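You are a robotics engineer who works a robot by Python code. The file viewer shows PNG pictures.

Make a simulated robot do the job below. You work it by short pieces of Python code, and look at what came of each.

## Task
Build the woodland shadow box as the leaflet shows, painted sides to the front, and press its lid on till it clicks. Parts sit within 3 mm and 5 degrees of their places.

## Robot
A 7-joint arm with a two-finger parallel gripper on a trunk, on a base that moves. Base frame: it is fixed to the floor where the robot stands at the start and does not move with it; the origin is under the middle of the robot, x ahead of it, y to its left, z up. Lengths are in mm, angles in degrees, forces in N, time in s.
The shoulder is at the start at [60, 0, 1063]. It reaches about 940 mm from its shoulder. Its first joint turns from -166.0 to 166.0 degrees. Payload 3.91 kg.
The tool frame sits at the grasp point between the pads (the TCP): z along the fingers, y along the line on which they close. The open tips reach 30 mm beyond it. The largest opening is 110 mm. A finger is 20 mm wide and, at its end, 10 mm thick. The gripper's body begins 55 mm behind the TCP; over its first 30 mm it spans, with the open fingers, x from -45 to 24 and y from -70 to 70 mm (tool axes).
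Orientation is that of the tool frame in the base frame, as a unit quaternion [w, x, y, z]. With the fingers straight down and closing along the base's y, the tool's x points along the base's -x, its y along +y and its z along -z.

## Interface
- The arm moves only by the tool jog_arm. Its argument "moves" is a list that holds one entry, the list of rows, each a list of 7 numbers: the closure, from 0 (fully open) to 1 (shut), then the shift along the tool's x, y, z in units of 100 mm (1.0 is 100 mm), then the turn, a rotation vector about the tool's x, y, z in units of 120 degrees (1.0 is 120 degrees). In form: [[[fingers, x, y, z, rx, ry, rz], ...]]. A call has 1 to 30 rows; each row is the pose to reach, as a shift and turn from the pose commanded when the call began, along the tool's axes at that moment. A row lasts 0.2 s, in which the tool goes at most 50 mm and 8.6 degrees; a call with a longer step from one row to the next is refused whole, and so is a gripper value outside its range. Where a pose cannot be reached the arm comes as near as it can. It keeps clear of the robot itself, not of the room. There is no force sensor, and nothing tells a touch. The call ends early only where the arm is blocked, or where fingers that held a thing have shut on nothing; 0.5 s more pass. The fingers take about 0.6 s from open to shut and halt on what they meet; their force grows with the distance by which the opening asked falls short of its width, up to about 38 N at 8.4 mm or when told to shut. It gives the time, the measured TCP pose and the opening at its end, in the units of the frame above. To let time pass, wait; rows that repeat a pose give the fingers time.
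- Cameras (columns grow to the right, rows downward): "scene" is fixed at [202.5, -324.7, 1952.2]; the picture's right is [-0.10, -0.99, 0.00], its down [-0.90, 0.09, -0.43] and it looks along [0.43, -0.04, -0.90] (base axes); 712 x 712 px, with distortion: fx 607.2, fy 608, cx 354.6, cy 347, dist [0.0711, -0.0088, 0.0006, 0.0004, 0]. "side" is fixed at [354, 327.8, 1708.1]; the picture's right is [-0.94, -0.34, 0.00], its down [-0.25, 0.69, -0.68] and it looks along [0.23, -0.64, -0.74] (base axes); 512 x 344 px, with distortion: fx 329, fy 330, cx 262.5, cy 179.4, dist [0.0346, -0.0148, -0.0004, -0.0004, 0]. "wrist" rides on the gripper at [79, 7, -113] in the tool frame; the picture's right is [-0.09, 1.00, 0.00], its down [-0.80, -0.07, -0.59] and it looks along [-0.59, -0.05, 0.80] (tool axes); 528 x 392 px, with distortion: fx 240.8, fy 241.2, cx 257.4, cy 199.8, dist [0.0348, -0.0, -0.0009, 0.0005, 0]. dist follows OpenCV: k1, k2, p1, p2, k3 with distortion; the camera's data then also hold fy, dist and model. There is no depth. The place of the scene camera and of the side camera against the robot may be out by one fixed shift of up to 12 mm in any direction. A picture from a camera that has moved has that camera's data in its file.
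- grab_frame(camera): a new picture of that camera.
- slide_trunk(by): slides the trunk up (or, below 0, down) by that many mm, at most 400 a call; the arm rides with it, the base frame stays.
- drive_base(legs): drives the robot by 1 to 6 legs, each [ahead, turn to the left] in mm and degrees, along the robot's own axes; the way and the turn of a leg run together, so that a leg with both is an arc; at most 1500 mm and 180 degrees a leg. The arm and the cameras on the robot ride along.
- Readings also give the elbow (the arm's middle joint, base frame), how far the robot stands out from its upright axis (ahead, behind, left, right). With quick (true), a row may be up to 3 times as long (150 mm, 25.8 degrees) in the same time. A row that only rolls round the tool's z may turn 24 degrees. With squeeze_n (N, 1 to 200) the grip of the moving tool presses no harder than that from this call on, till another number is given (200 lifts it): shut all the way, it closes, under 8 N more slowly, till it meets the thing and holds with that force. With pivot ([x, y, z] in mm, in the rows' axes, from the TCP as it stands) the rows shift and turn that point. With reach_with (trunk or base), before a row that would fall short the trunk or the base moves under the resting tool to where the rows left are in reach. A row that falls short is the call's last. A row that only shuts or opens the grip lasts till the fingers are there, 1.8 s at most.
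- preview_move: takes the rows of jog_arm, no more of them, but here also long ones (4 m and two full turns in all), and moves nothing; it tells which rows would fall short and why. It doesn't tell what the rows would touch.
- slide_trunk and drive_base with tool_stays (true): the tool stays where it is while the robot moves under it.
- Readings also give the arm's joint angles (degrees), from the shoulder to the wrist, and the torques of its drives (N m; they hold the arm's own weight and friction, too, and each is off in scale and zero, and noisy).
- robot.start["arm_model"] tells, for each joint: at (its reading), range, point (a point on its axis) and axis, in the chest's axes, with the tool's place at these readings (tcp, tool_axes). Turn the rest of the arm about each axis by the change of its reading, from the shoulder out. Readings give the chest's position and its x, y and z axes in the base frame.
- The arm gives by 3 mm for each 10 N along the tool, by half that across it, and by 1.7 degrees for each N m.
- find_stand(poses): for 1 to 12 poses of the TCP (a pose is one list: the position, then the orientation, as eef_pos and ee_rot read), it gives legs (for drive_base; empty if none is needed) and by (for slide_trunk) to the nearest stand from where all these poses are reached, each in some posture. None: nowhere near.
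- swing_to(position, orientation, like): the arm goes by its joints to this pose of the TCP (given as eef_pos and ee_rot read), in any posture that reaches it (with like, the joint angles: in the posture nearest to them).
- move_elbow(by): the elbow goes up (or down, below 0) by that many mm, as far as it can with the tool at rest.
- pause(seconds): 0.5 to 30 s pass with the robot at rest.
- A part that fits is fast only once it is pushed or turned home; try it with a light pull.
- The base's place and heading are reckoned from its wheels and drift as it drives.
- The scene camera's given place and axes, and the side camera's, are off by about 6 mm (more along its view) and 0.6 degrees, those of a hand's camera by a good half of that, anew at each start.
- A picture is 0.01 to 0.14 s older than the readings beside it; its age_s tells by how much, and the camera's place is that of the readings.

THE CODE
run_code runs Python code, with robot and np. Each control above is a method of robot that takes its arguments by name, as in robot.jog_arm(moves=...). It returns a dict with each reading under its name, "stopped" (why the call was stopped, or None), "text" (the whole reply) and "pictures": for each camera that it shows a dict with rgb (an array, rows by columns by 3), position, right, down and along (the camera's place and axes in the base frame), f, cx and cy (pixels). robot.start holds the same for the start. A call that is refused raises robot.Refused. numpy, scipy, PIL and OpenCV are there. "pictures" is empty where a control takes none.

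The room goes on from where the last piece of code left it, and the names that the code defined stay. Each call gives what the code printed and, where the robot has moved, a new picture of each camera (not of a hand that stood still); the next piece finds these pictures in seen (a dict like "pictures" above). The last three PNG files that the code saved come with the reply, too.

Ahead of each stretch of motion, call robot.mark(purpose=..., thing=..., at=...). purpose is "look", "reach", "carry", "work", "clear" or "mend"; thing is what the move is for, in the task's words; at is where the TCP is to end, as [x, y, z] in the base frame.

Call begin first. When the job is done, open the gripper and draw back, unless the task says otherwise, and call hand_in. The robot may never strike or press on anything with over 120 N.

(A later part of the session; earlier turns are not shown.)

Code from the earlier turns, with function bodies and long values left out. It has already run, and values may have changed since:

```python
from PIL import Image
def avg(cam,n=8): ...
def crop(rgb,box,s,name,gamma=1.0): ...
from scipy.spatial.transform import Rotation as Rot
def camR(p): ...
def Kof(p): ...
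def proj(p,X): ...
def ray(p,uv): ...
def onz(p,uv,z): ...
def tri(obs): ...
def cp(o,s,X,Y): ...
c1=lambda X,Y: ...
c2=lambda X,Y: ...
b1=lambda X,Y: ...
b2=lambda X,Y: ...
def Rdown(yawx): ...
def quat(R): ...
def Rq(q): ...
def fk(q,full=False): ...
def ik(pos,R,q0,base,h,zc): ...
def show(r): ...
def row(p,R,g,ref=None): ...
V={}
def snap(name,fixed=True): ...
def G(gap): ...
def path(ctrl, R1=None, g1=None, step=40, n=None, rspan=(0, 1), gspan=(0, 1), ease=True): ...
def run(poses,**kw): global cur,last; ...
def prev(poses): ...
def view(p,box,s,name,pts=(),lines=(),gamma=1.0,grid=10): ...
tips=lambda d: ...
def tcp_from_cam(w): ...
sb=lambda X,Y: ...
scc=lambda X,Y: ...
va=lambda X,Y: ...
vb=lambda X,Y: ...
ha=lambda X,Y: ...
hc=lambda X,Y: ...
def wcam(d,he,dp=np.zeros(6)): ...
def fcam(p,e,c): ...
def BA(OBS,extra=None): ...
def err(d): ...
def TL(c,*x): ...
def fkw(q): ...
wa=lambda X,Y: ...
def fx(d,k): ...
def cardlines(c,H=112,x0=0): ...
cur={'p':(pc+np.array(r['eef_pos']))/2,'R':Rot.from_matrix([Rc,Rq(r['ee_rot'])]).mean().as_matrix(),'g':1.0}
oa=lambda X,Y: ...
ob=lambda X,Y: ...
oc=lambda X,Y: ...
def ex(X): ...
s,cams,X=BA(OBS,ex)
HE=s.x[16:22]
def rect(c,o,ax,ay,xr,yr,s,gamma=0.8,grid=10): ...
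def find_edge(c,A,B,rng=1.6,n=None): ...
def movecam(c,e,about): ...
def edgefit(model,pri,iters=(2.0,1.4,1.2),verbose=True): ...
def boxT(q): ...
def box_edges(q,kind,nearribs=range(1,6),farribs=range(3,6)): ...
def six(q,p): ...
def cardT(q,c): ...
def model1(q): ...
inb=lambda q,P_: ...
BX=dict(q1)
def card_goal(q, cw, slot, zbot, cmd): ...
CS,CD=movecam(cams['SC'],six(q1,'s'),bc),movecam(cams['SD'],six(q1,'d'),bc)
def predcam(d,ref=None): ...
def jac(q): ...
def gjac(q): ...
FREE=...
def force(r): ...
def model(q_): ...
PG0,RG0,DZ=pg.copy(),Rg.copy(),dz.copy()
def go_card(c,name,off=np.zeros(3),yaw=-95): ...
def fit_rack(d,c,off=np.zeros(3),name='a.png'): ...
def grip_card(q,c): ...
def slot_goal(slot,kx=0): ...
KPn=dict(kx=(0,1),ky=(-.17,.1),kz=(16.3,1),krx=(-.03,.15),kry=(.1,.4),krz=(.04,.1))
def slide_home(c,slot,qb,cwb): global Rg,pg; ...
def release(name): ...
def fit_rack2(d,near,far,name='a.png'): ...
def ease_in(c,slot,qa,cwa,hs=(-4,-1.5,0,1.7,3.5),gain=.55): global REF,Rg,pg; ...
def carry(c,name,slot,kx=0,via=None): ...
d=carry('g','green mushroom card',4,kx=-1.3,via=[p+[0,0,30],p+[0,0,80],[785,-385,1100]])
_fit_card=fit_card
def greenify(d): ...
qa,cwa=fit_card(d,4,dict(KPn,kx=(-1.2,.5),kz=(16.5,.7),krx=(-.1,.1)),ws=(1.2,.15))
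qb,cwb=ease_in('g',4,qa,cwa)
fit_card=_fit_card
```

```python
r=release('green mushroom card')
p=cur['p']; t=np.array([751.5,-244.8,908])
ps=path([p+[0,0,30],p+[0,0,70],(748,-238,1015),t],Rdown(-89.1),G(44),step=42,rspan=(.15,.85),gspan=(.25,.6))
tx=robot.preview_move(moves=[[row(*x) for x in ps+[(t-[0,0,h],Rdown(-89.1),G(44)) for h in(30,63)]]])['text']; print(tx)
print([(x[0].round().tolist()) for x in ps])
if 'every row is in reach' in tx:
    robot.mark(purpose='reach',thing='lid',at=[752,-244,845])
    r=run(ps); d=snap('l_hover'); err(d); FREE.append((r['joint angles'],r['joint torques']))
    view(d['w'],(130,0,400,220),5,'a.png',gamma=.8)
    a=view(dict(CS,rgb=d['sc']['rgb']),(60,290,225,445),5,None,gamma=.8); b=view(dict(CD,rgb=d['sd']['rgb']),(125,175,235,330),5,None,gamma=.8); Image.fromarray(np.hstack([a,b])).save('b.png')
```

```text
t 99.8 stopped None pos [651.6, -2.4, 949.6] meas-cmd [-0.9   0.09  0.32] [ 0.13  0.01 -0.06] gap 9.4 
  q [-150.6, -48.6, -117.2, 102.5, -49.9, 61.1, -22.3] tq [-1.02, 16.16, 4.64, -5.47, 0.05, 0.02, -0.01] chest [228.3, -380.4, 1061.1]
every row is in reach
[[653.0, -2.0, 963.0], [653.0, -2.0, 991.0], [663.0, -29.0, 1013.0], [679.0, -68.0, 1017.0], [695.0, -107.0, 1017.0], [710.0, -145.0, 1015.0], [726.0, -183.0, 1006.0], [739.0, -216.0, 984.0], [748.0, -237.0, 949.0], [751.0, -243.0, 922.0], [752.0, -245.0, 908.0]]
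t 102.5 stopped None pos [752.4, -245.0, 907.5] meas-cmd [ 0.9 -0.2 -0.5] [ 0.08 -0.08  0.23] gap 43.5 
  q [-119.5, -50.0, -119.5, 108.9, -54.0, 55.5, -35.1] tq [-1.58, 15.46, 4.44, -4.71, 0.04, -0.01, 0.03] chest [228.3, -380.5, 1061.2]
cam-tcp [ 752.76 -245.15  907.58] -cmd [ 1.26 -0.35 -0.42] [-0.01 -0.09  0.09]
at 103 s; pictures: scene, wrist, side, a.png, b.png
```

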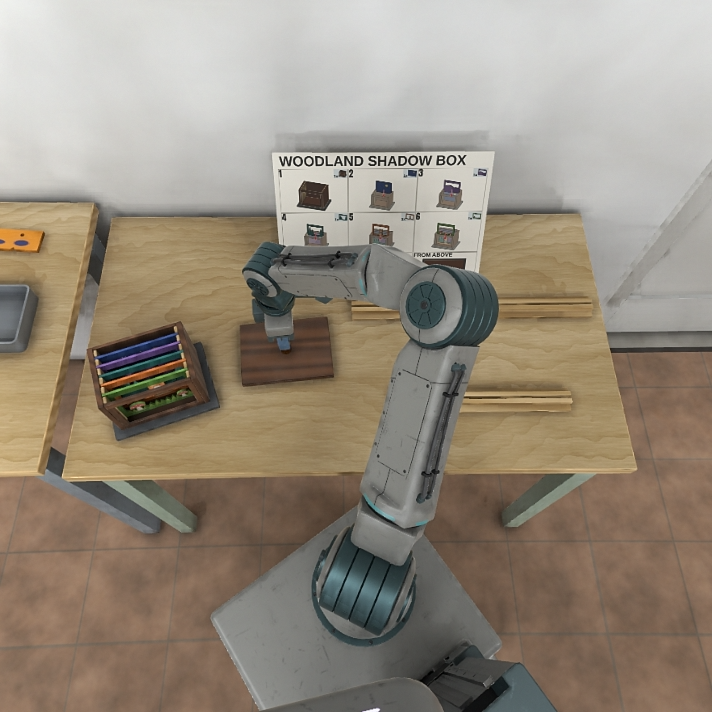

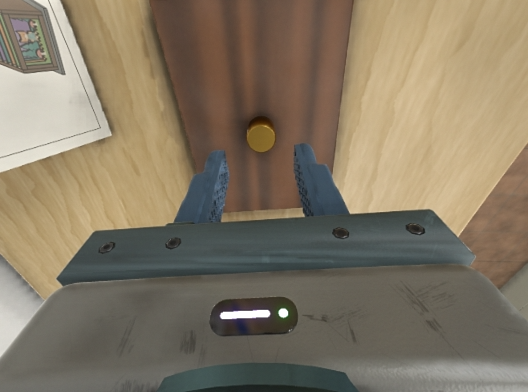

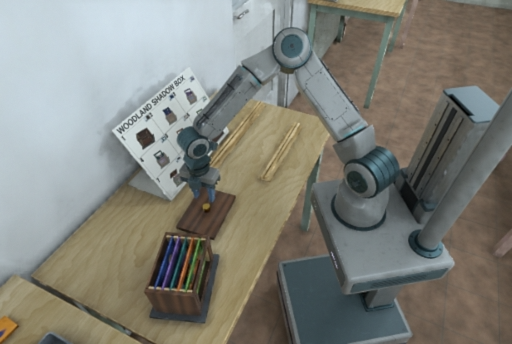

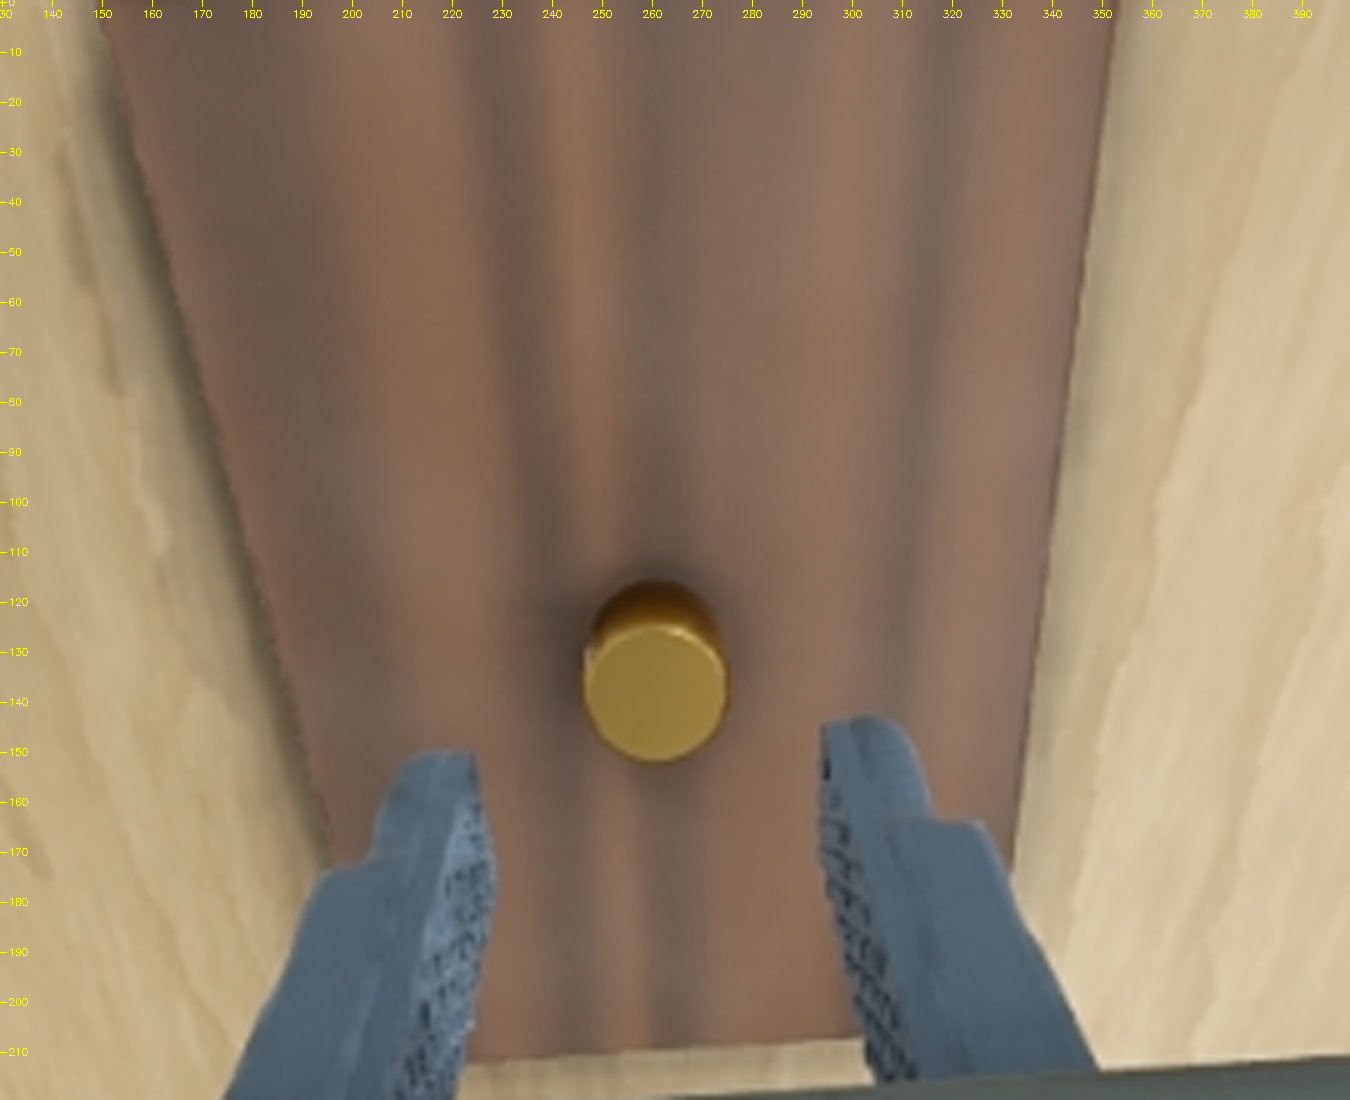

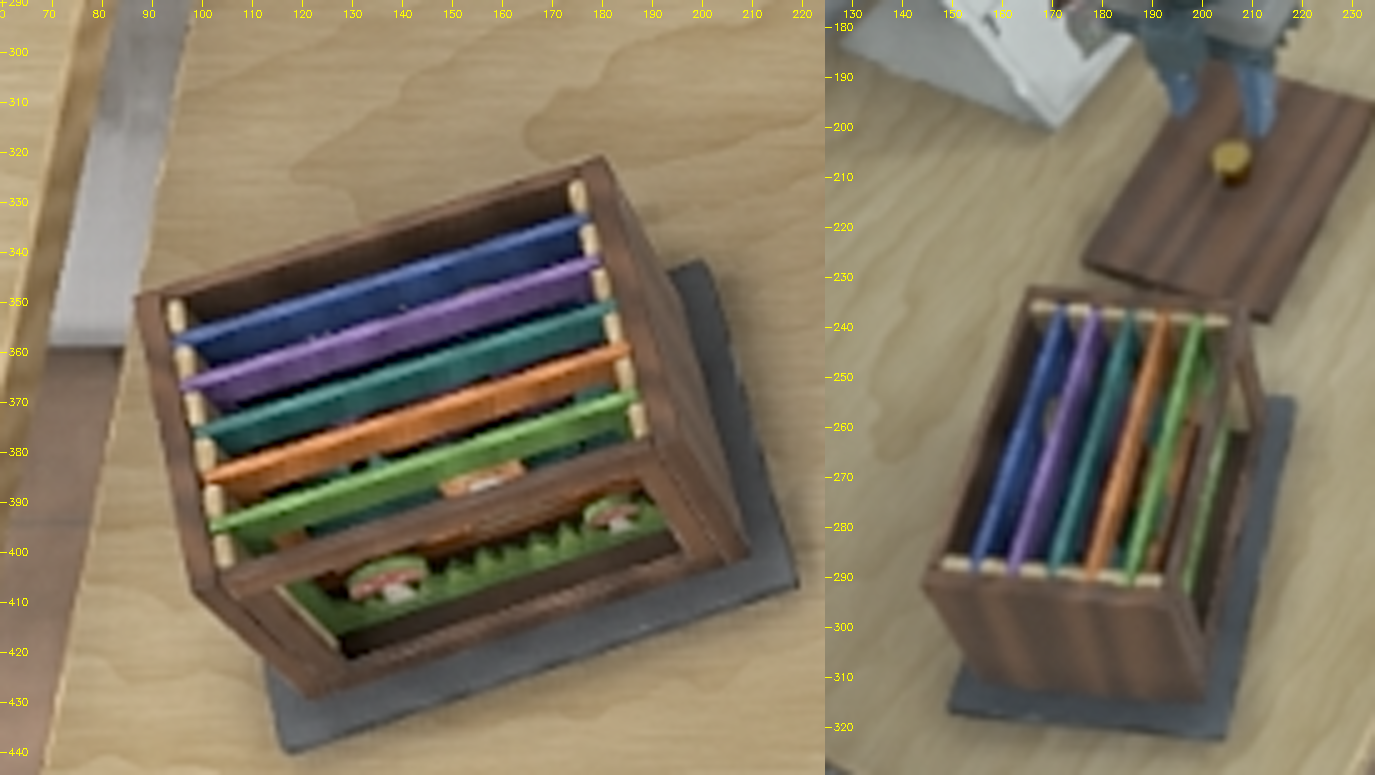

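```python
LC={k:cams[k] for k in('b_way','b_way2','v0','SC','SD')}; LC['h']=wcam(V['l_hover'],HE)
lc=np.array([751.5,-244.3,813.])
def knob_arcs(T,q,angs,z): 
    return [(T(q['nx']+q['kr']*np.cos(np.radians(a-8)),q['ny']+q['kr']*np.sin(np.radians(a-8)),z),T(q['nx']+q['kr']*np.cos(np.radians(a+8)),q['ny']+q['kr']*np.sin(np.radians(a+8)),z)) for a in angs]
def model_l(q):
    T=boxT(q); W,D,Ht=q['LW'],q['LD'],q['Lt']; C={k:movecam(c,six(q,k),c.get('tp',lc)) for k,c in LC.items()}; E=[]
    E+=[(C['h'],*e) for e in[(T(75,-D,0),T(-40,-D,0)),(T(70,D,0),T(-50,D,0)),(T(-W,-35,0),T(-W,33,0))]+knob_arcs(T,q,range(100,261,20),-q['kh'])+knob_arcs(T,q,(-25,0,25),0)]
    for k in('b_way','b_way2'): E+=[(C[k],*e) for e in[(T(0,-D,0),T(-85,-D,0)),(T(0,D,0),T(-85,D,0)),(T(-W,-60,0),T(-W,-20,0)),(T(-W,20,0),T(-W,60,0))]]
    E+=[(C['v0'],*e) for e in[(T(85,-D,0),T(-50,-D,0)),(T(W,-60,Ht),T(W,60,Ht)),(T(85,D,Ht),T(0,D,Ht))]]
    E+=[(C['SC'],*e) for e in[(T(85,-D,0),T(-85,-D,0)),(T(W,-60,0),T(W,60,0)),(T(-W,-60,0),T(-W,60,0)),(T(85,D,Ht),T(-85,D,Ht))]]
    E+=[(C['SD'],*e) for e in[(T(85,-D,0),T(-85,-D,0)),(T(W,-60,0),T(W,60,0)),(T(-W,-60,Ht),T(-W,-30,Ht)),(T(85,D,Ht),T(-85,D,Ht))]]
    return E
pri=dict(cx=(751.5,1),cy=(-244.3,1),zt=(812.8,1),yaw=(-89.1,.5),LW=(92,1),LD=(67,1),Lt=(11,3),kr=(12,1),kh=(24,2),nx=(0,.05),ny=(0,.5))
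for k in LC:
    for i in range(6): pri[k+str(i)]=(0,.7 if i<3 else .15)
QL,sd=edgefit(model_l,pri,iters=(2,1.4,1.2))
print({k:(round(float(v),2),round(float(sd[k]),2)) for k,v in list(QL.items())[:11]},six(QL,'h'))
ch_=movecam(LC['h'],six(QL,'h'),LC['h']['tp']); rel=ch_['tR'].T@(boxT(QL)(0,0,0)-ch_['tp']); relR=Rot.from_matrix(ch_['tR'].T@Rdown(QL['yaw'])).as_rotvec(degrees=True); print(rel,relR)
E=model_l(QL)
view(E[0][0],(130,0,400,220),4,'a.png',lines=[e[1:] for e in E if e[0] is E[0][0]],gamma=.8)
view(E[-9][0],(455,140,528,225),10,'b.png',lines=[e[1:] for e in E if e[0] is E[-9][0]],gamma=.6)
```

```text
edges 118 rms px 0.16
{'cx': (751.99, 0.42), 'cy': (-243.83, 0.41), 'zt': (813.11, 0.67), 'yaw': (-89.13, 0.09), 'LW': (92.86, 0.17), 'LD': (67.27, 0.16), 'Lt': (12.85, 0.62), 'kr': (10.97, 0.16), 'kh': (24.38, 0.8), 'nx': (-0.0, 0.05), 'ny': (-0.12, 0.14)} [-0.2  -0.56 -0.08  0.1  -0.03 -0.01]
[-1.75  0.74 94.39] [-0.13  0.09  0.11]
at 103 s; pictures: a.png, b.png
```

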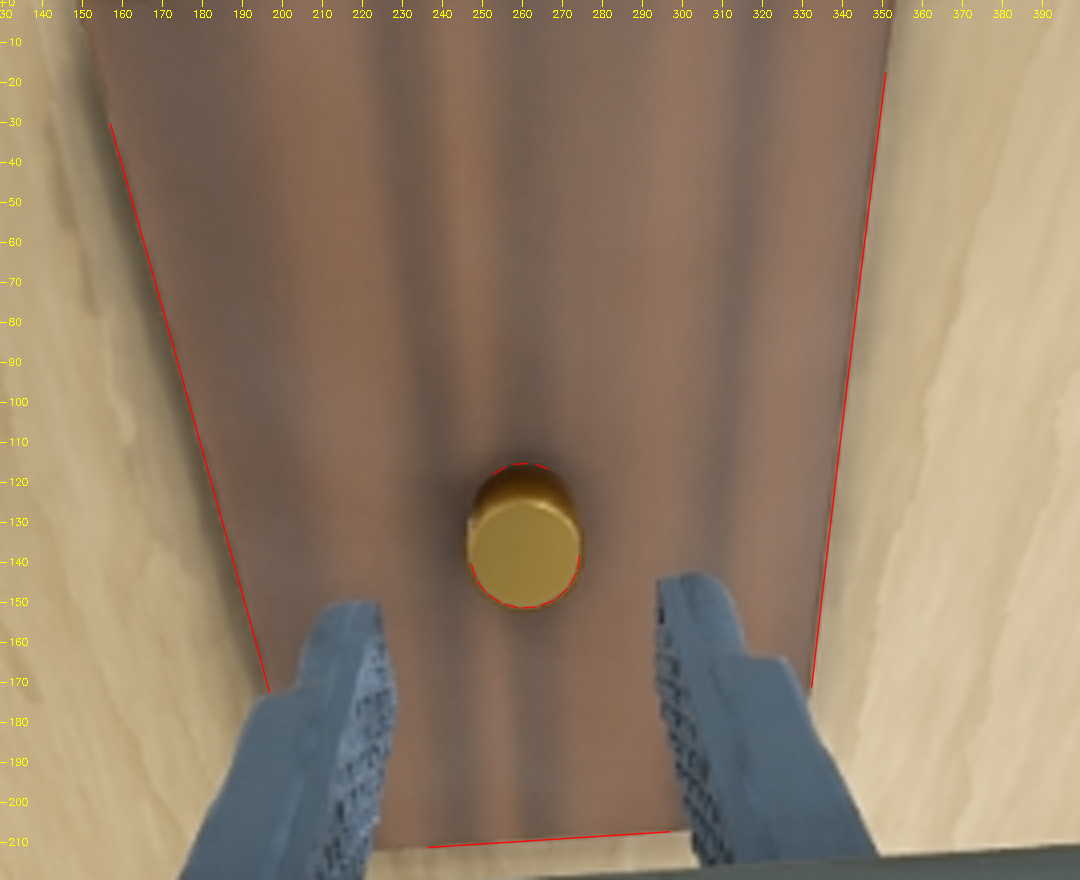

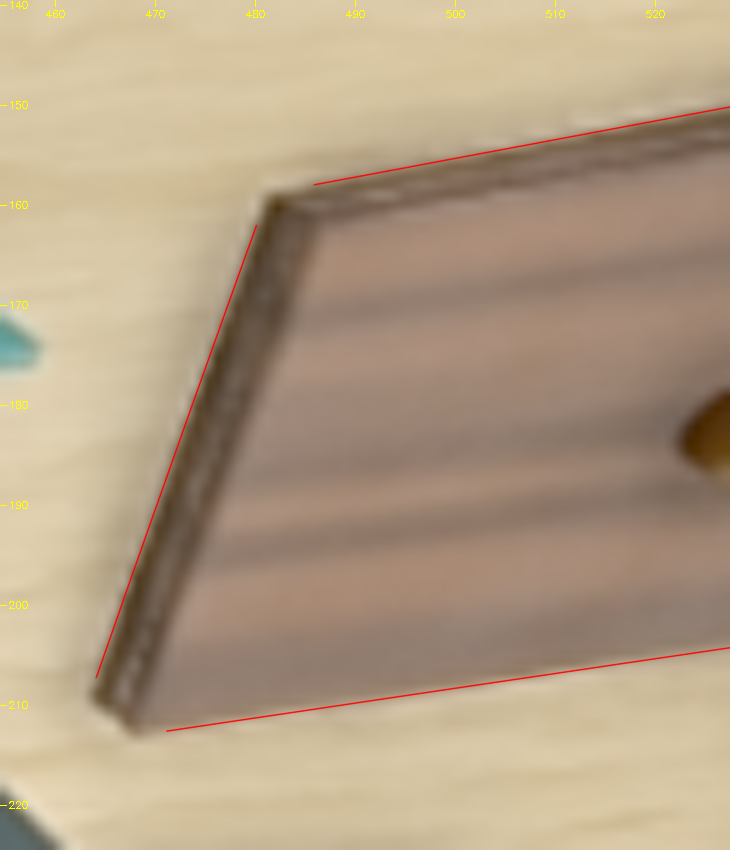

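```python
t=cur['p']+cur['R']@[-1.3,0.5,94.4-32.2]
r=run(path([t],cur['R'],G(34),n=4)+[(t,cur['R'],1.0)]); force(r); d=snap('l_grip'); err(d)
def fit_lid_hand(d,pri,name='a.png'):
    cw=wcam(d,HE); W,D=QL['LW'],QL['LD']
    def model(q):
        K=cardT(q,cw); return [(cw,*e) for e in[(K(75,-D,0),K(-40,-D,0)),(K(70,D,0),K(-35,D,0))]+knob_arcs(K,QL,(-40,-20,0,20,40),0)+knob_arcs(K,QL,(140,160,180,200,220),-QL['kh'])]
    q,sd=edgefit(model,pri,iters=(3,1.8,1.2)); print({k:(round(float(v),2),round(float(sd[k]),2)) for k,v in q.items()})
    view(cw,(90,0,420,230),4,name,lines=[e[1:] for e in model(q)],gamma=.8); return q
LH=fit_lid_hand(d,dict(kx=(0,1),ky=(-.1,.3),kz=(32.2,1),krx=(0,.3),kry=(0,.3),krz=(0,.5)))
```

```text
t 104.2 stopped None pos [750.5, -241.7, 845.5] meas-cmd [-0.48  1.81 -0.3 ] [-0.08 -0.08 -0.25] gap 21.5 
  q [-123.7, -54.9, -126.1, 109.7, -60.3, 49.5, -30.2] tq [-0.62, 14.93, 3.86, -3.88, 0.17, 0.11, -0.05] chest [228.2, -380.5, 1061.5]
extra torque [-0.14 -1.7  -0.85  0.18  0.05  0.09 -0.03] force by hand (base) [ 0.78  0.25 -4.11] tool [-0.24 -0.79  4.11]
cam-tcp [ 750.18 -242.21  845.03] -cmd [-0.8   1.29 -0.77] [ 0.03 -0.08 -0.31]
edges 22 rms px 0.24
{'kx': (1.45, 0.12), 'ky': (-0.13, 0.11), 'kz': (32.16, 0.11), 'krx': (-0.16, 0.21), 'kry': (0.06, 0.18), 'krz': (-0.2, 0.09)}
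at 104 s; pictures: scene, wrist, side, a.png
```

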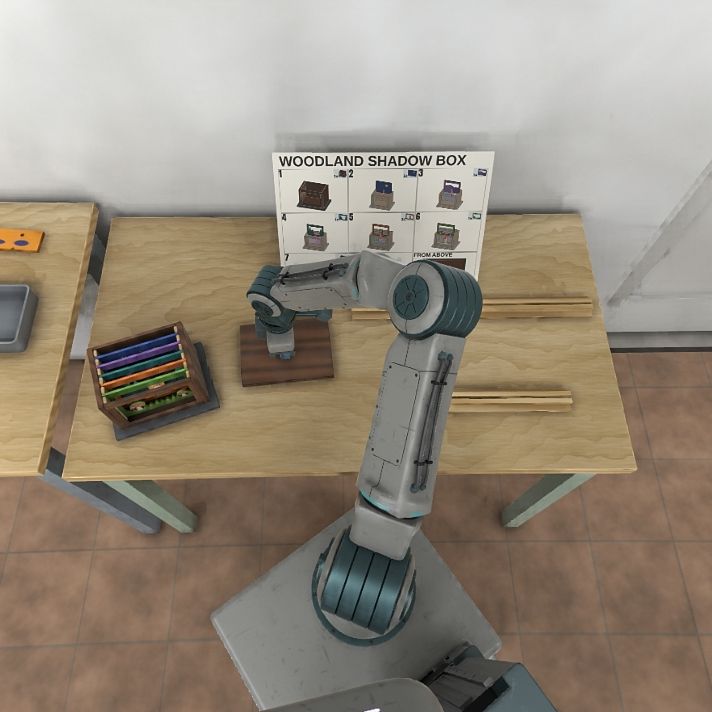

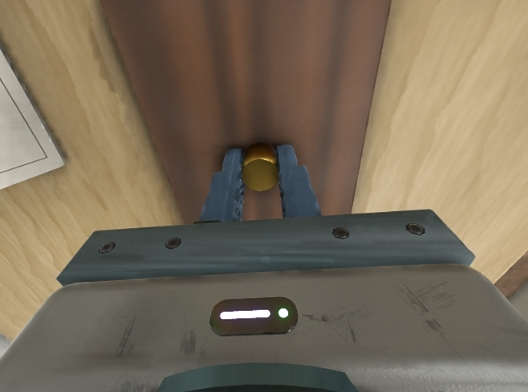

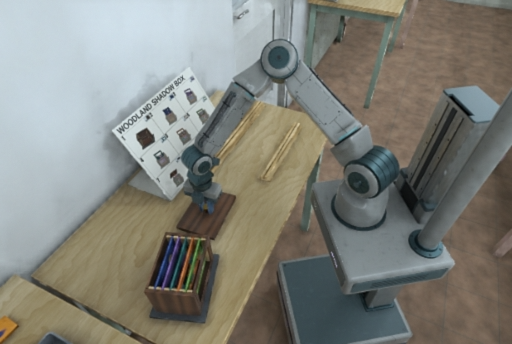

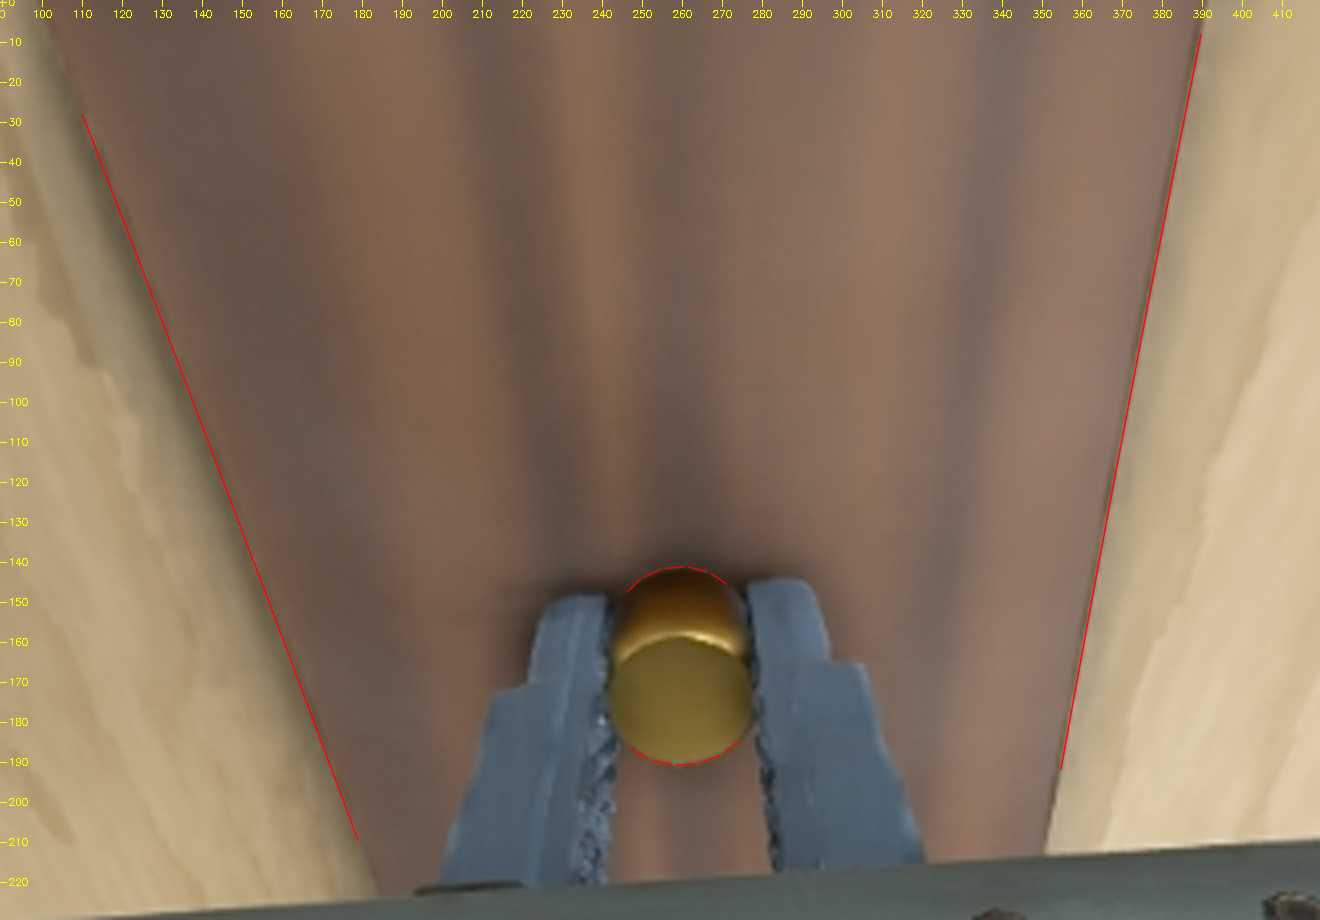

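```python
g=slot_goal(2,1.45)+DZ*80; RL=RG0@Rot.from_rotvec([0.05,0.05,.2],degrees=True).as_matrix(); t=np.array([g[0],g[1],987.]); p=cur['p']
ps=path([p+[0,0,50],(749,-238,1012),(693,-8,1015),t],RL,step=38,rspan=(.25,.85))
tx=robot.preview_move(moves=[[row(*x) for x in ps+[(t-[0,0,h],RL,1) for h in(15,30)]]])['text']; print(tx); print([(x[0].round().tolist()) for x in ps])
if 'every row is in reach' in tx:
    robot.mark(purpose='carry',thing='lid',at=[t[0],t[1],974])
    r=run(ps); d=snap('l_over'); err(d); force(r)
    LH=fit_lid_hand(d,dict(kx=(1.4,1),ky=(-.1,.3),kz=(32.2,1),krx=(0,.3),kry=(0,.5),krz=(0,.5)))
def fit_lid_box(d,guess,name='b.png'):
    c3=dict(CS,rgb=d['sc']['rgb']); c4=dict(CD,rgb=d['sd']['rgb']); W,D,Ht=QL['LW'],QL['LD'],QL['Lt']; B={'tp':boxT(BX)(0,0,0),'tR':Rdown(BX['yaw'])}
    def model(q):
        T=cardT(q,B)
        return [(c3,*e) for e in[(T(85,-D,0),T(25,-D,0)),(T(W,-60,0),T(W,60,0)),(T(-W,-20,0),T(-W,60,0)),(T(85,D,Ht),T(-85,D,Ht))]]+[(c4,*e) for e in[(T(-30,-D,0),T(-85,-D,0)),(T(W,10,0),T(W,60,0)),(T(-W,-60,Ht),T(-W,60,Ht)),(T(85,D,Ht),T(-85,D,Ht))]]
    E=model(guess)
    a=view(c3,(70,300,225,445),6,None,lines=[e[1:] for e in E if e[0] is c3],gamma=.7); b=view(c4,(130,185,230,330),6,None,lines=[e[1:] for e in E if e[0] is c4],gamma=.7); Image.fromarray(np.hstack([a,b])).save(name)
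fit_lid_box(d,dict(kx=0,ky=0,kz=-20,krx=0,kry=0,krz=0))
```

```text
every row is in reach
[[751.0, -243.0, 858.0], [751.0, -243.0, 882.0], [751.0, -242.0, 919.0], [750.0, -241.0, 955.0], [746.0, -226.0, 987.0], [739.0, -195.0, 1004.0], [730.0, -160.0, 1011.0], [722.0, -125.0, 1013.0], [713.0, -90.0, 1013.0], [704.0, -55.0, 1011.0], [696.0, -20.0, 1005.0], [690.0, 2.0, 995.0], [688.0, 10.0, 987.0]]
t 107.3 stopped None pos [685.4, 11.3, 986.3] meas-cmd [-2.81  1.09 -0.7 ] [-0.18 -0.29  0.13] gap 21.5 
  q [-151.7, -50.0, -115.5, 93.0, -48.5, 68.6, -27.1] tq [-0.53, 17.85, 5.18, -6.53, 0.02, -0.07, -0.04] chest [228.5, -380.4, 1061.6]
cam-tcp [685.43  10.6  985.39] -cmd [-2.78  0.38 -1.61] [-0.   -0.18  0.12]
extra torque [-0.05  0.86  0.15 -0.53 -0.1  -0.09 -0.02] force by hand (base) [0.59 0.16 1.39] tool [-0.01 -0.61 -1.39]
edges 24 rms px 0.24
{'kx': (1.56, 0.12), 'ky': (-0.04, 0.11), 'kz': (32.15, 0.1), 'krx': (0.1, 0.21), 'kry': (0.07, 0.14), 'krz': (-0.19, 0.07)}
at 107 s; pictures: scene, wrist, side, a.png, b.png
```

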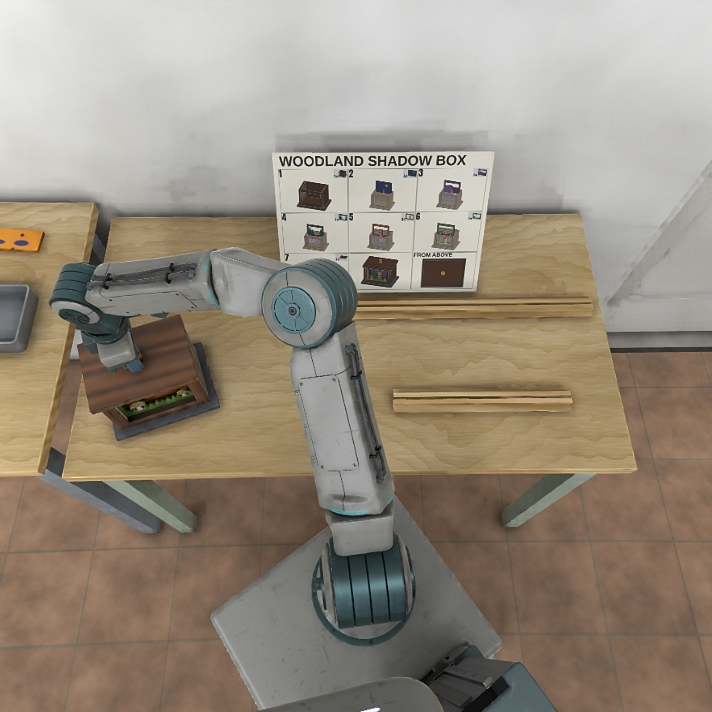

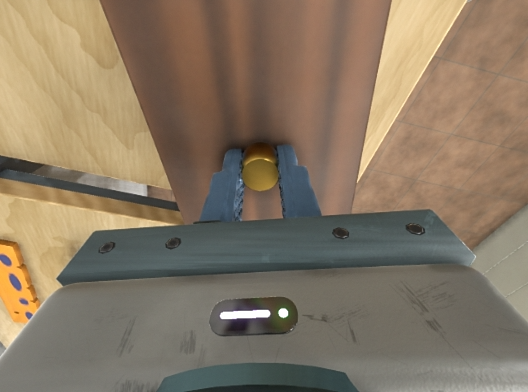

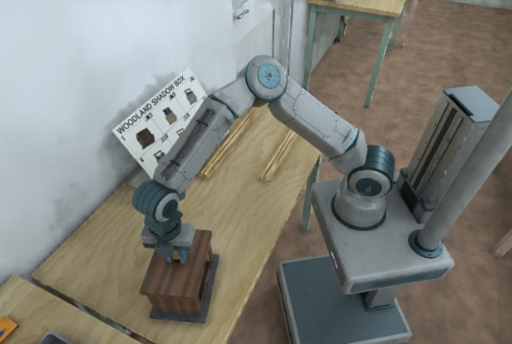

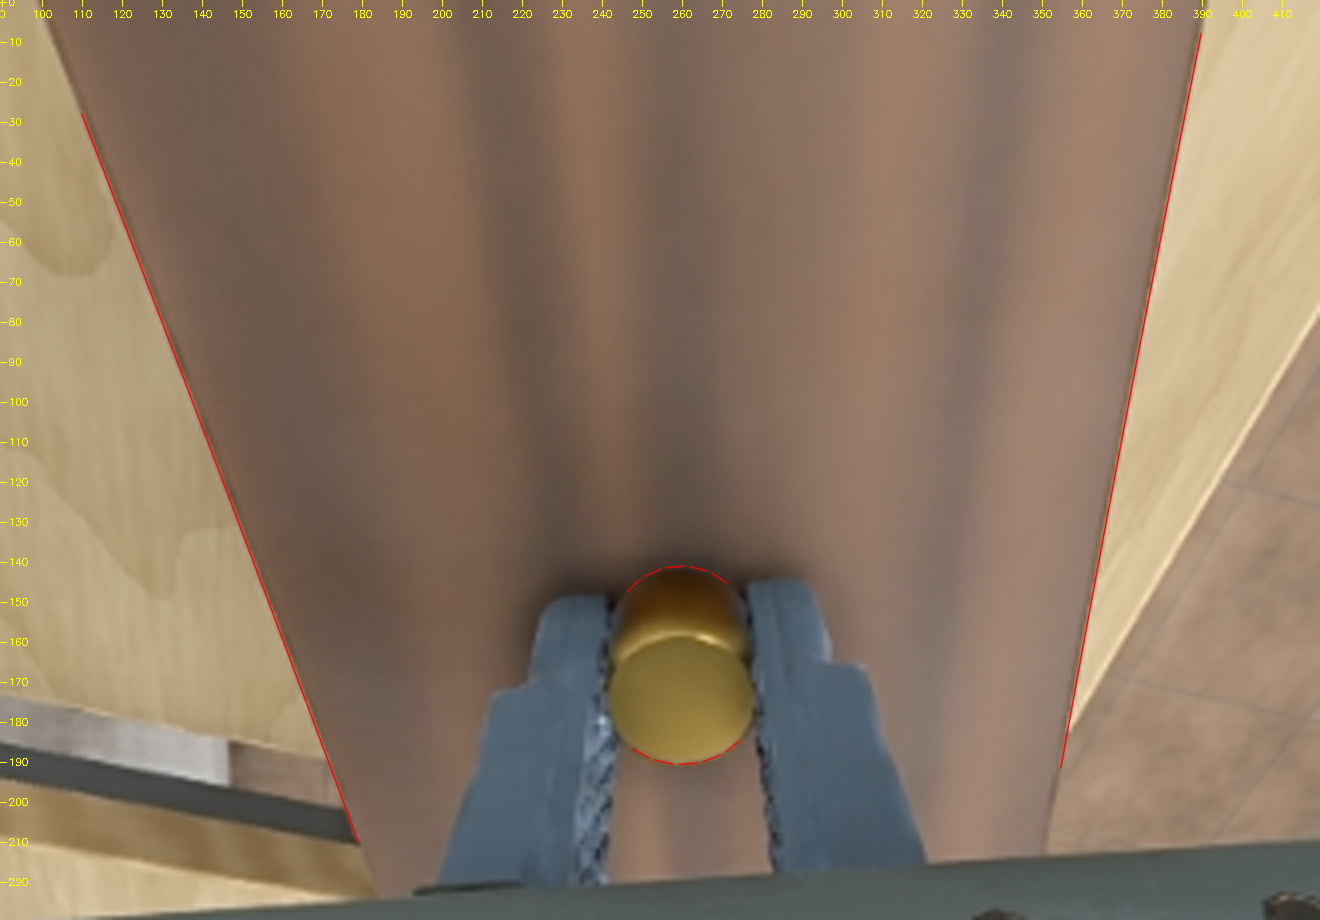

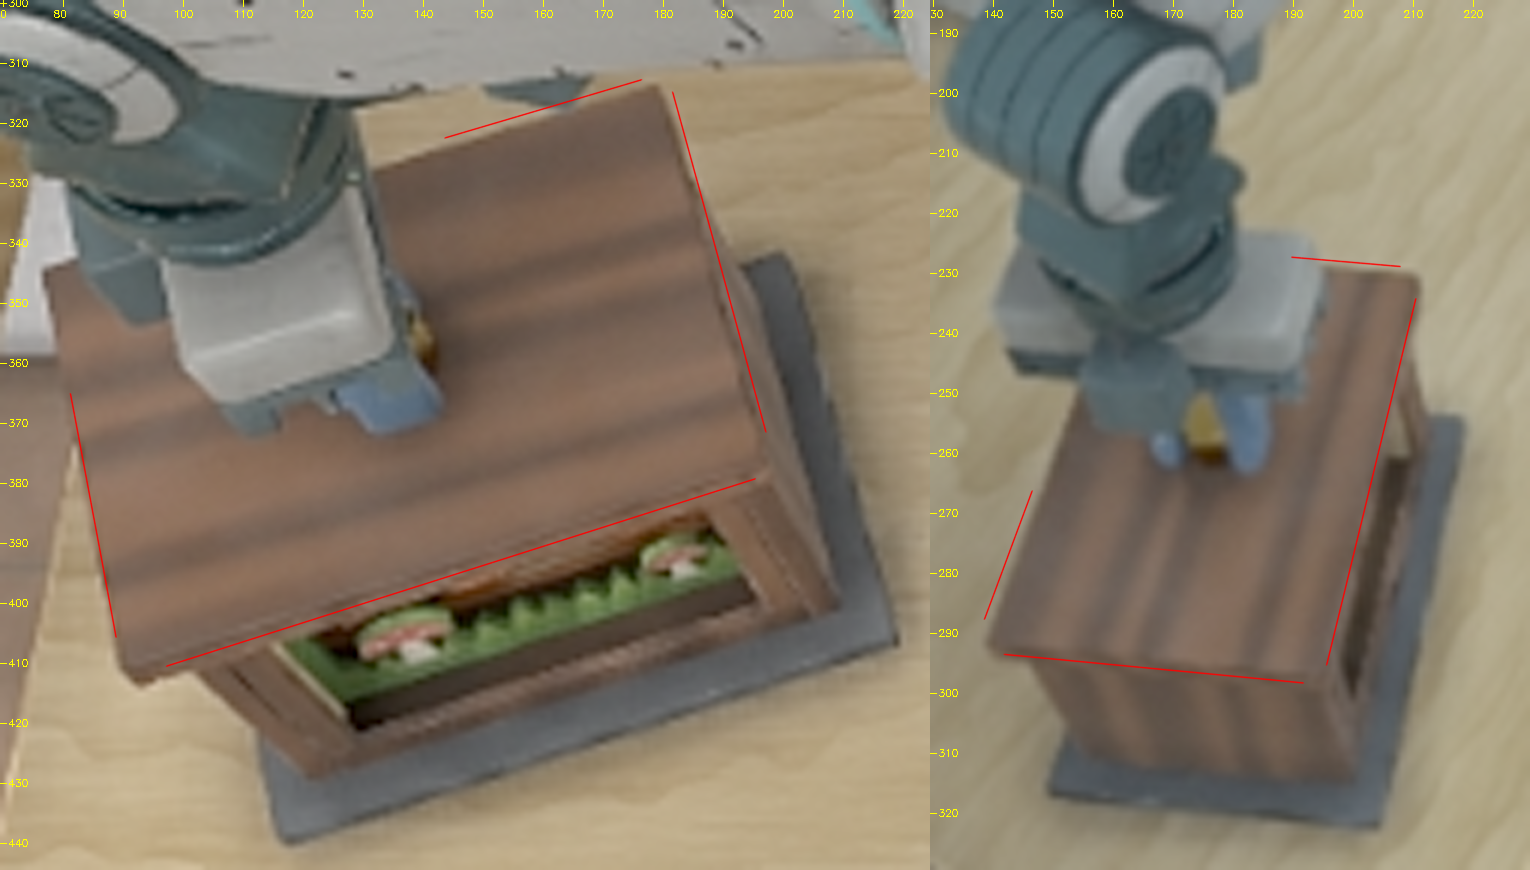

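```python
def fit_lid_box(d,guess=None,name='b.png',zs=.7):
    c3=dict(CS,rgb=d['sc']['rgb']); c4=dict(CD,rgb=d['sd']['rgb']); W,D,Ht=QL['LW']-.3,QL['LD'],12.; B={'tp':boxT(BX)(0,0,0),'tR':Rdown(BX['yaw'])}
    pm=(tcp_from_cam(d['w'])[0]+d['p'])/2; g=inb(BX,pm+[.8,-.8,0]+d['R']@[LH['kx'],LH['ky'],LH['kz']]) if guess is None else guess
    def model(q):
        T=cardT(q,B)
        return [(c3,*e) for e in[(T(88,-D,0),T(15,-D,0)),(T(W,-62,0),T(W,-15,0)),(T(-W,0,0),T(-W,62,0)),(T(-W,-64,0),T(-W,-40,0)),(T(-76,D,Ht),T(-88,D,Ht))]]+[(c4,*e) for e in[(T(15,-D,0),T(-85,-D,0)),(T(W,30,0),T(W,60,0)),(T(-W,-64,Ht),T(-W,-52,Ht))]]
    q,sd=edgefit(model,dict(kx=(g[0],1),ky=(g[1],1),kz=(g[2],zs),krx=(0,.3),kry=(0,.3),krz=(0,.4)),iters=(2,1.4,1.2))
    print('readings',g,{k:(round(float(v),2),round(float(sd[k]),2)) for k,v in q.items()})
    E=model(q)
    a=view(c3,(70,300,225,445),6,None,lines=[e[1:] for e in E if e[0] is c3],gamma=.7); b=view(c4,(130,185,230,330),6,None,lines=[e[1:] for e in E if e[0] is c4],gamma=.7); Image.fromarray(np.hstack([a,b])).save(name)
    return q
ql=fit_lid_box(d)
```

```text
edges 17 rms px 0.19
readings [ -2.08   2.86 -18.68] {'kx': (-1.81, 0.2), 'ky': (2.75, 0.31), 'kz': (-18.74, 0.43), 'krx': (0.14, 0.29), 'kry': (-0.03, 0.26), 'krz': (-0.33, 0.18)}
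at 107 s; pictures: b.png
```

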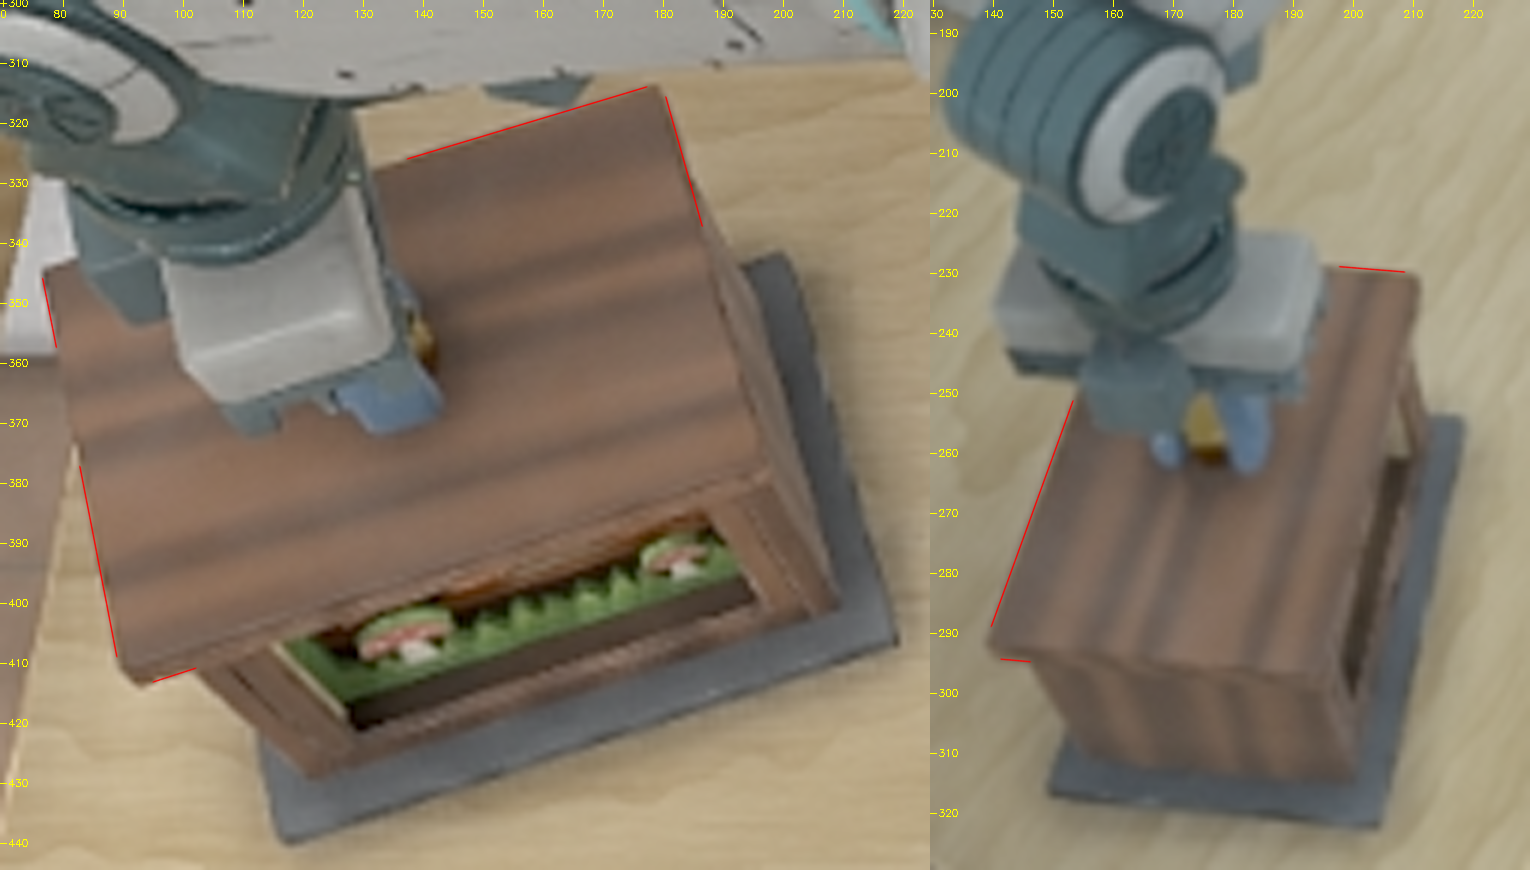

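```python
pl=cur['p']+RG0@[1.0,-1.4,0]; RL=cur['R']@Rot.from_rotvec([0,0,.15],degrees=True).as_matrix()
r=run([(pl+DZ*h,RL,1.0) for h in(2.5,4.5,6,7.5,9)]); force(r); d=snap('l_in1'); err(d)
LH=fit_lid_hand(d,dict(kx=(1.5,1),ky=(-.1,.3),kz=(32.2,1),krx=(0,.5),kry=(0,1),krz=(0,.5)),name=None)
ql=fit_lid_box(d)
```

```text
t 108.7 stopped None pos [690.3, 10.1, 977.8] meas-cmd [ 0.46  0.5  -0.21] [-0.06  0.05  0.03] gap 21.5 
  q [-151.8, -51.0, -116.0, 92.8, -49.0, 68.3, -27.1] tq [-0.27, 17.82, 5.54, -6.52, -0.07, -0.3, 0.01] chest [228.4, -380.4, 1061.6]
extra torque [ 0.21  0.62  0.46 -0.63 -0.19 -0.32  0.03] force by hand (base) [0.96 0.89 1.17] tool [-0.63 -1.15 -1.17]
cam-tcp [690.58   8.57 977.35] -cmd [ 0.74 -1.02 -0.66] [-0.15  0.06 -0.04]
edges 24 rms px 0.23
{'kx': (1.55, 0.12), 'ky': (0.0, 0.13), 'kz': (32.25, 0.1), 'krx': (0.1, 0.24), 'kry': (0.18, 0.13), 'krz': (-0.25, 0.06)}
edges 16 rms px 0.16
readings [  0.6   -1.39 -10.3 ] {'kx': (0.21, 0.2), 'ky': (-0.36, 0.31), 'kz': (-10.24, 0.44), 'krx': (0.04, 0.26), 'kry': (-0.11, 0.27), 'krz': (-0.11, 0.18)}
at 109 s; pictures: scene, wrist, side, b.png
```

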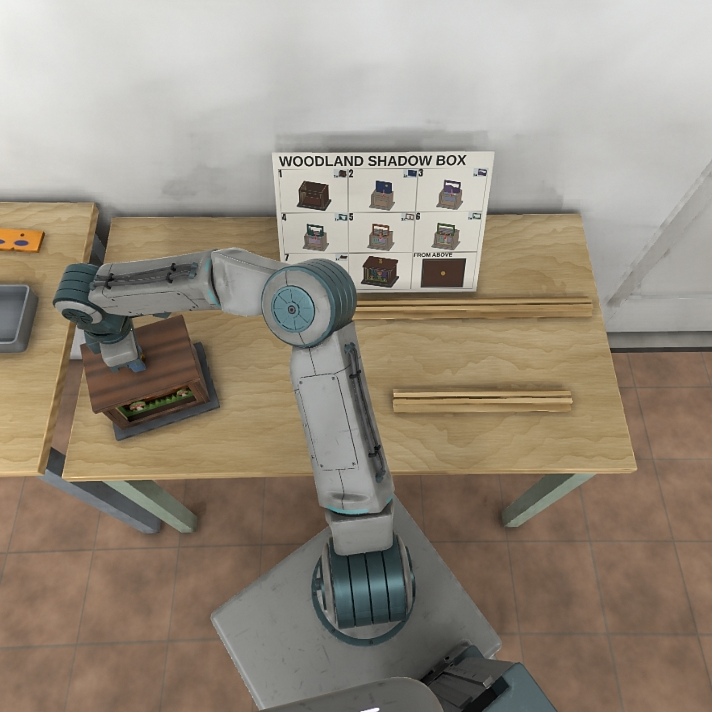

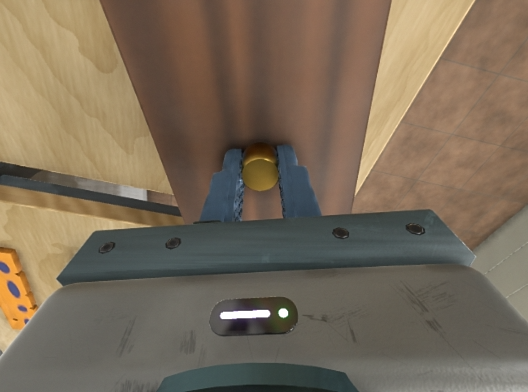

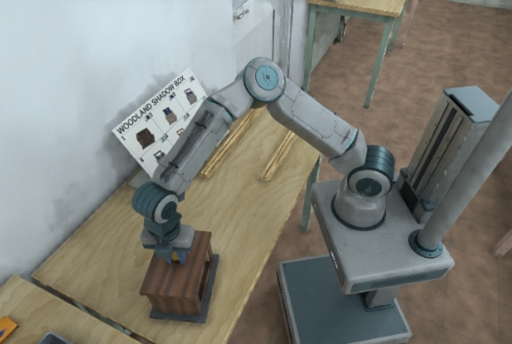

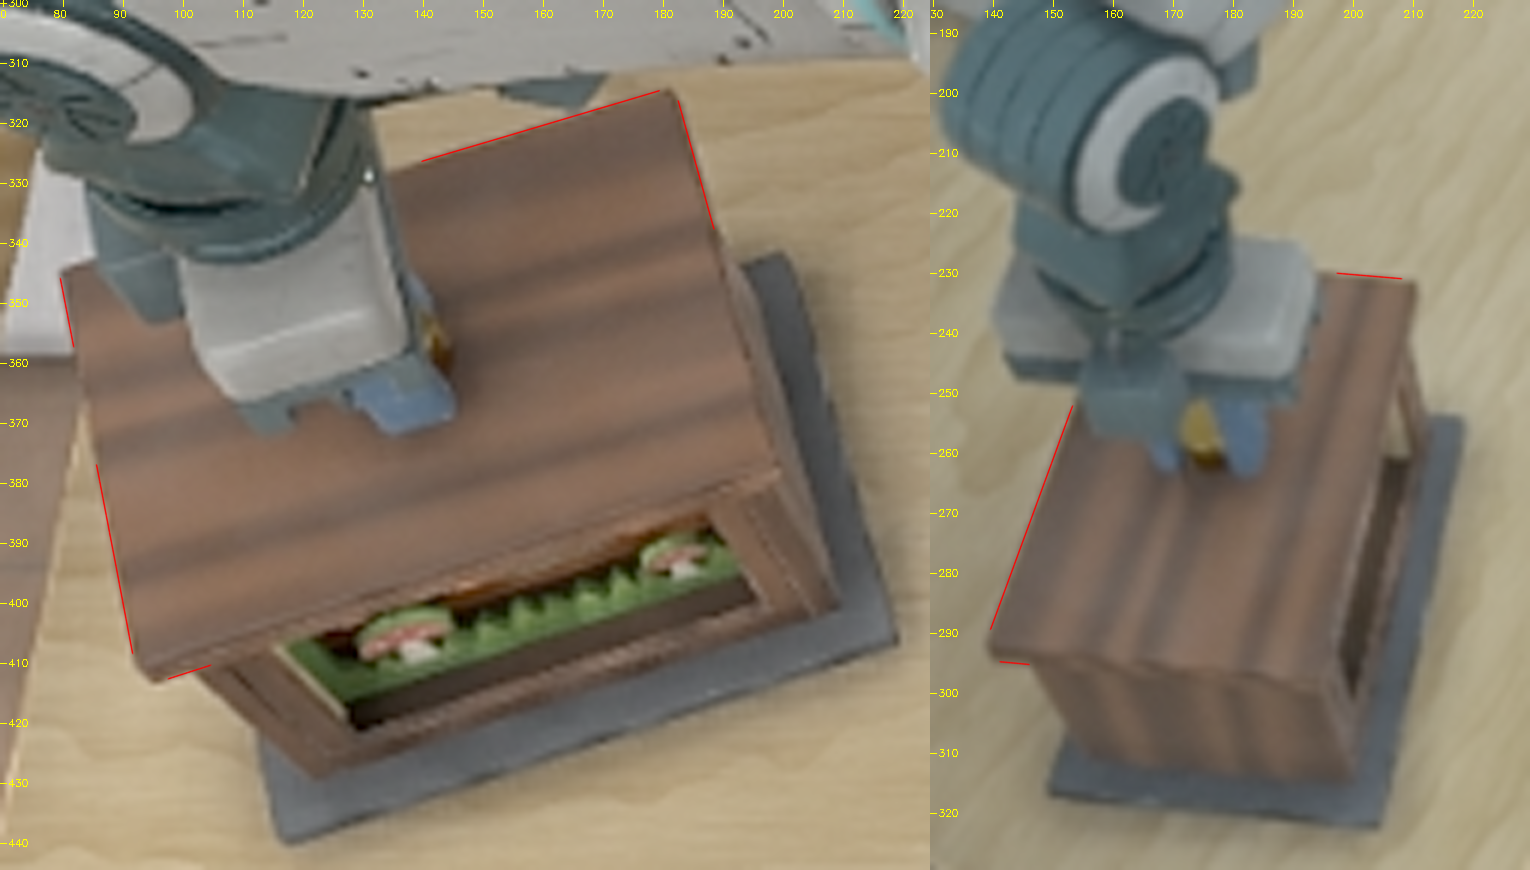

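```python
robot.mark(purpose='work',thing='lid',at=[690,9,971])
pl=pl+RG0@[-.1,.2,0]
r=run([(pl+DZ*h,RL,1.0) for h in(11,13,15,17,19)]); force(r); d=snap('l_in2'); err(d)
LH=fit_lid_hand(d,dict(kx=(1.5,1),ky=(-.1,.3),kz=(32.2,1),krx=(0,.5),kry=(0,1),krz=(0,.5)),name=None)
ql=fit_lid_box(d)
```

```text
t 109.7 stopped None pos [690.1, 10.3, 974.8] meas-cmd [0.46 0.65 6.79] [0.01 0.15 0.03] gap 21.5 
  q [-151.8, -51.3, -116.1, 92.7, -49.2, 68.1, -27.1] tq [-1.14, 12.31, 2.16, -3.98, -0.39, -0.37, 0.03] chest [227.5, -381.0, 1062.5]
extra torque [-0.66 -4.95 -2.94  1.88 -0.51 -0.39  0.05] force by hand (base) [  1.82   2.3  -12.11] tool [-1.8  -2.26 12.12]
cam-tcp [691.04   9.35 975.84] -cmd [ 1.4  -0.3   7.83] [ 0.14  0.08 -0.11]
edges 24 rms px 0.25
{'kx': (1.54, 0.12), 'ky': (0.01, 0.13), 'kz': (32.25, 0.1), 'krx': (0.12, 0.25), 'kry': (0.17, 0.13), 'krz': (-0.25, 0.06)}
edges 16 rms px 0.16
readings [ 0.11 -1.59 -8.04] {'kx': (0.5, 0.2), 'ky': (-0.51, 0.31), 'kz': (-8.07, 0.42), 'krx': (0.09, 0.27), 'kry': (-0.15, 0.29), 'krz': (-0.04, 0.18)}
at 110 s; pictures: scene, wrist, side, b.png
```

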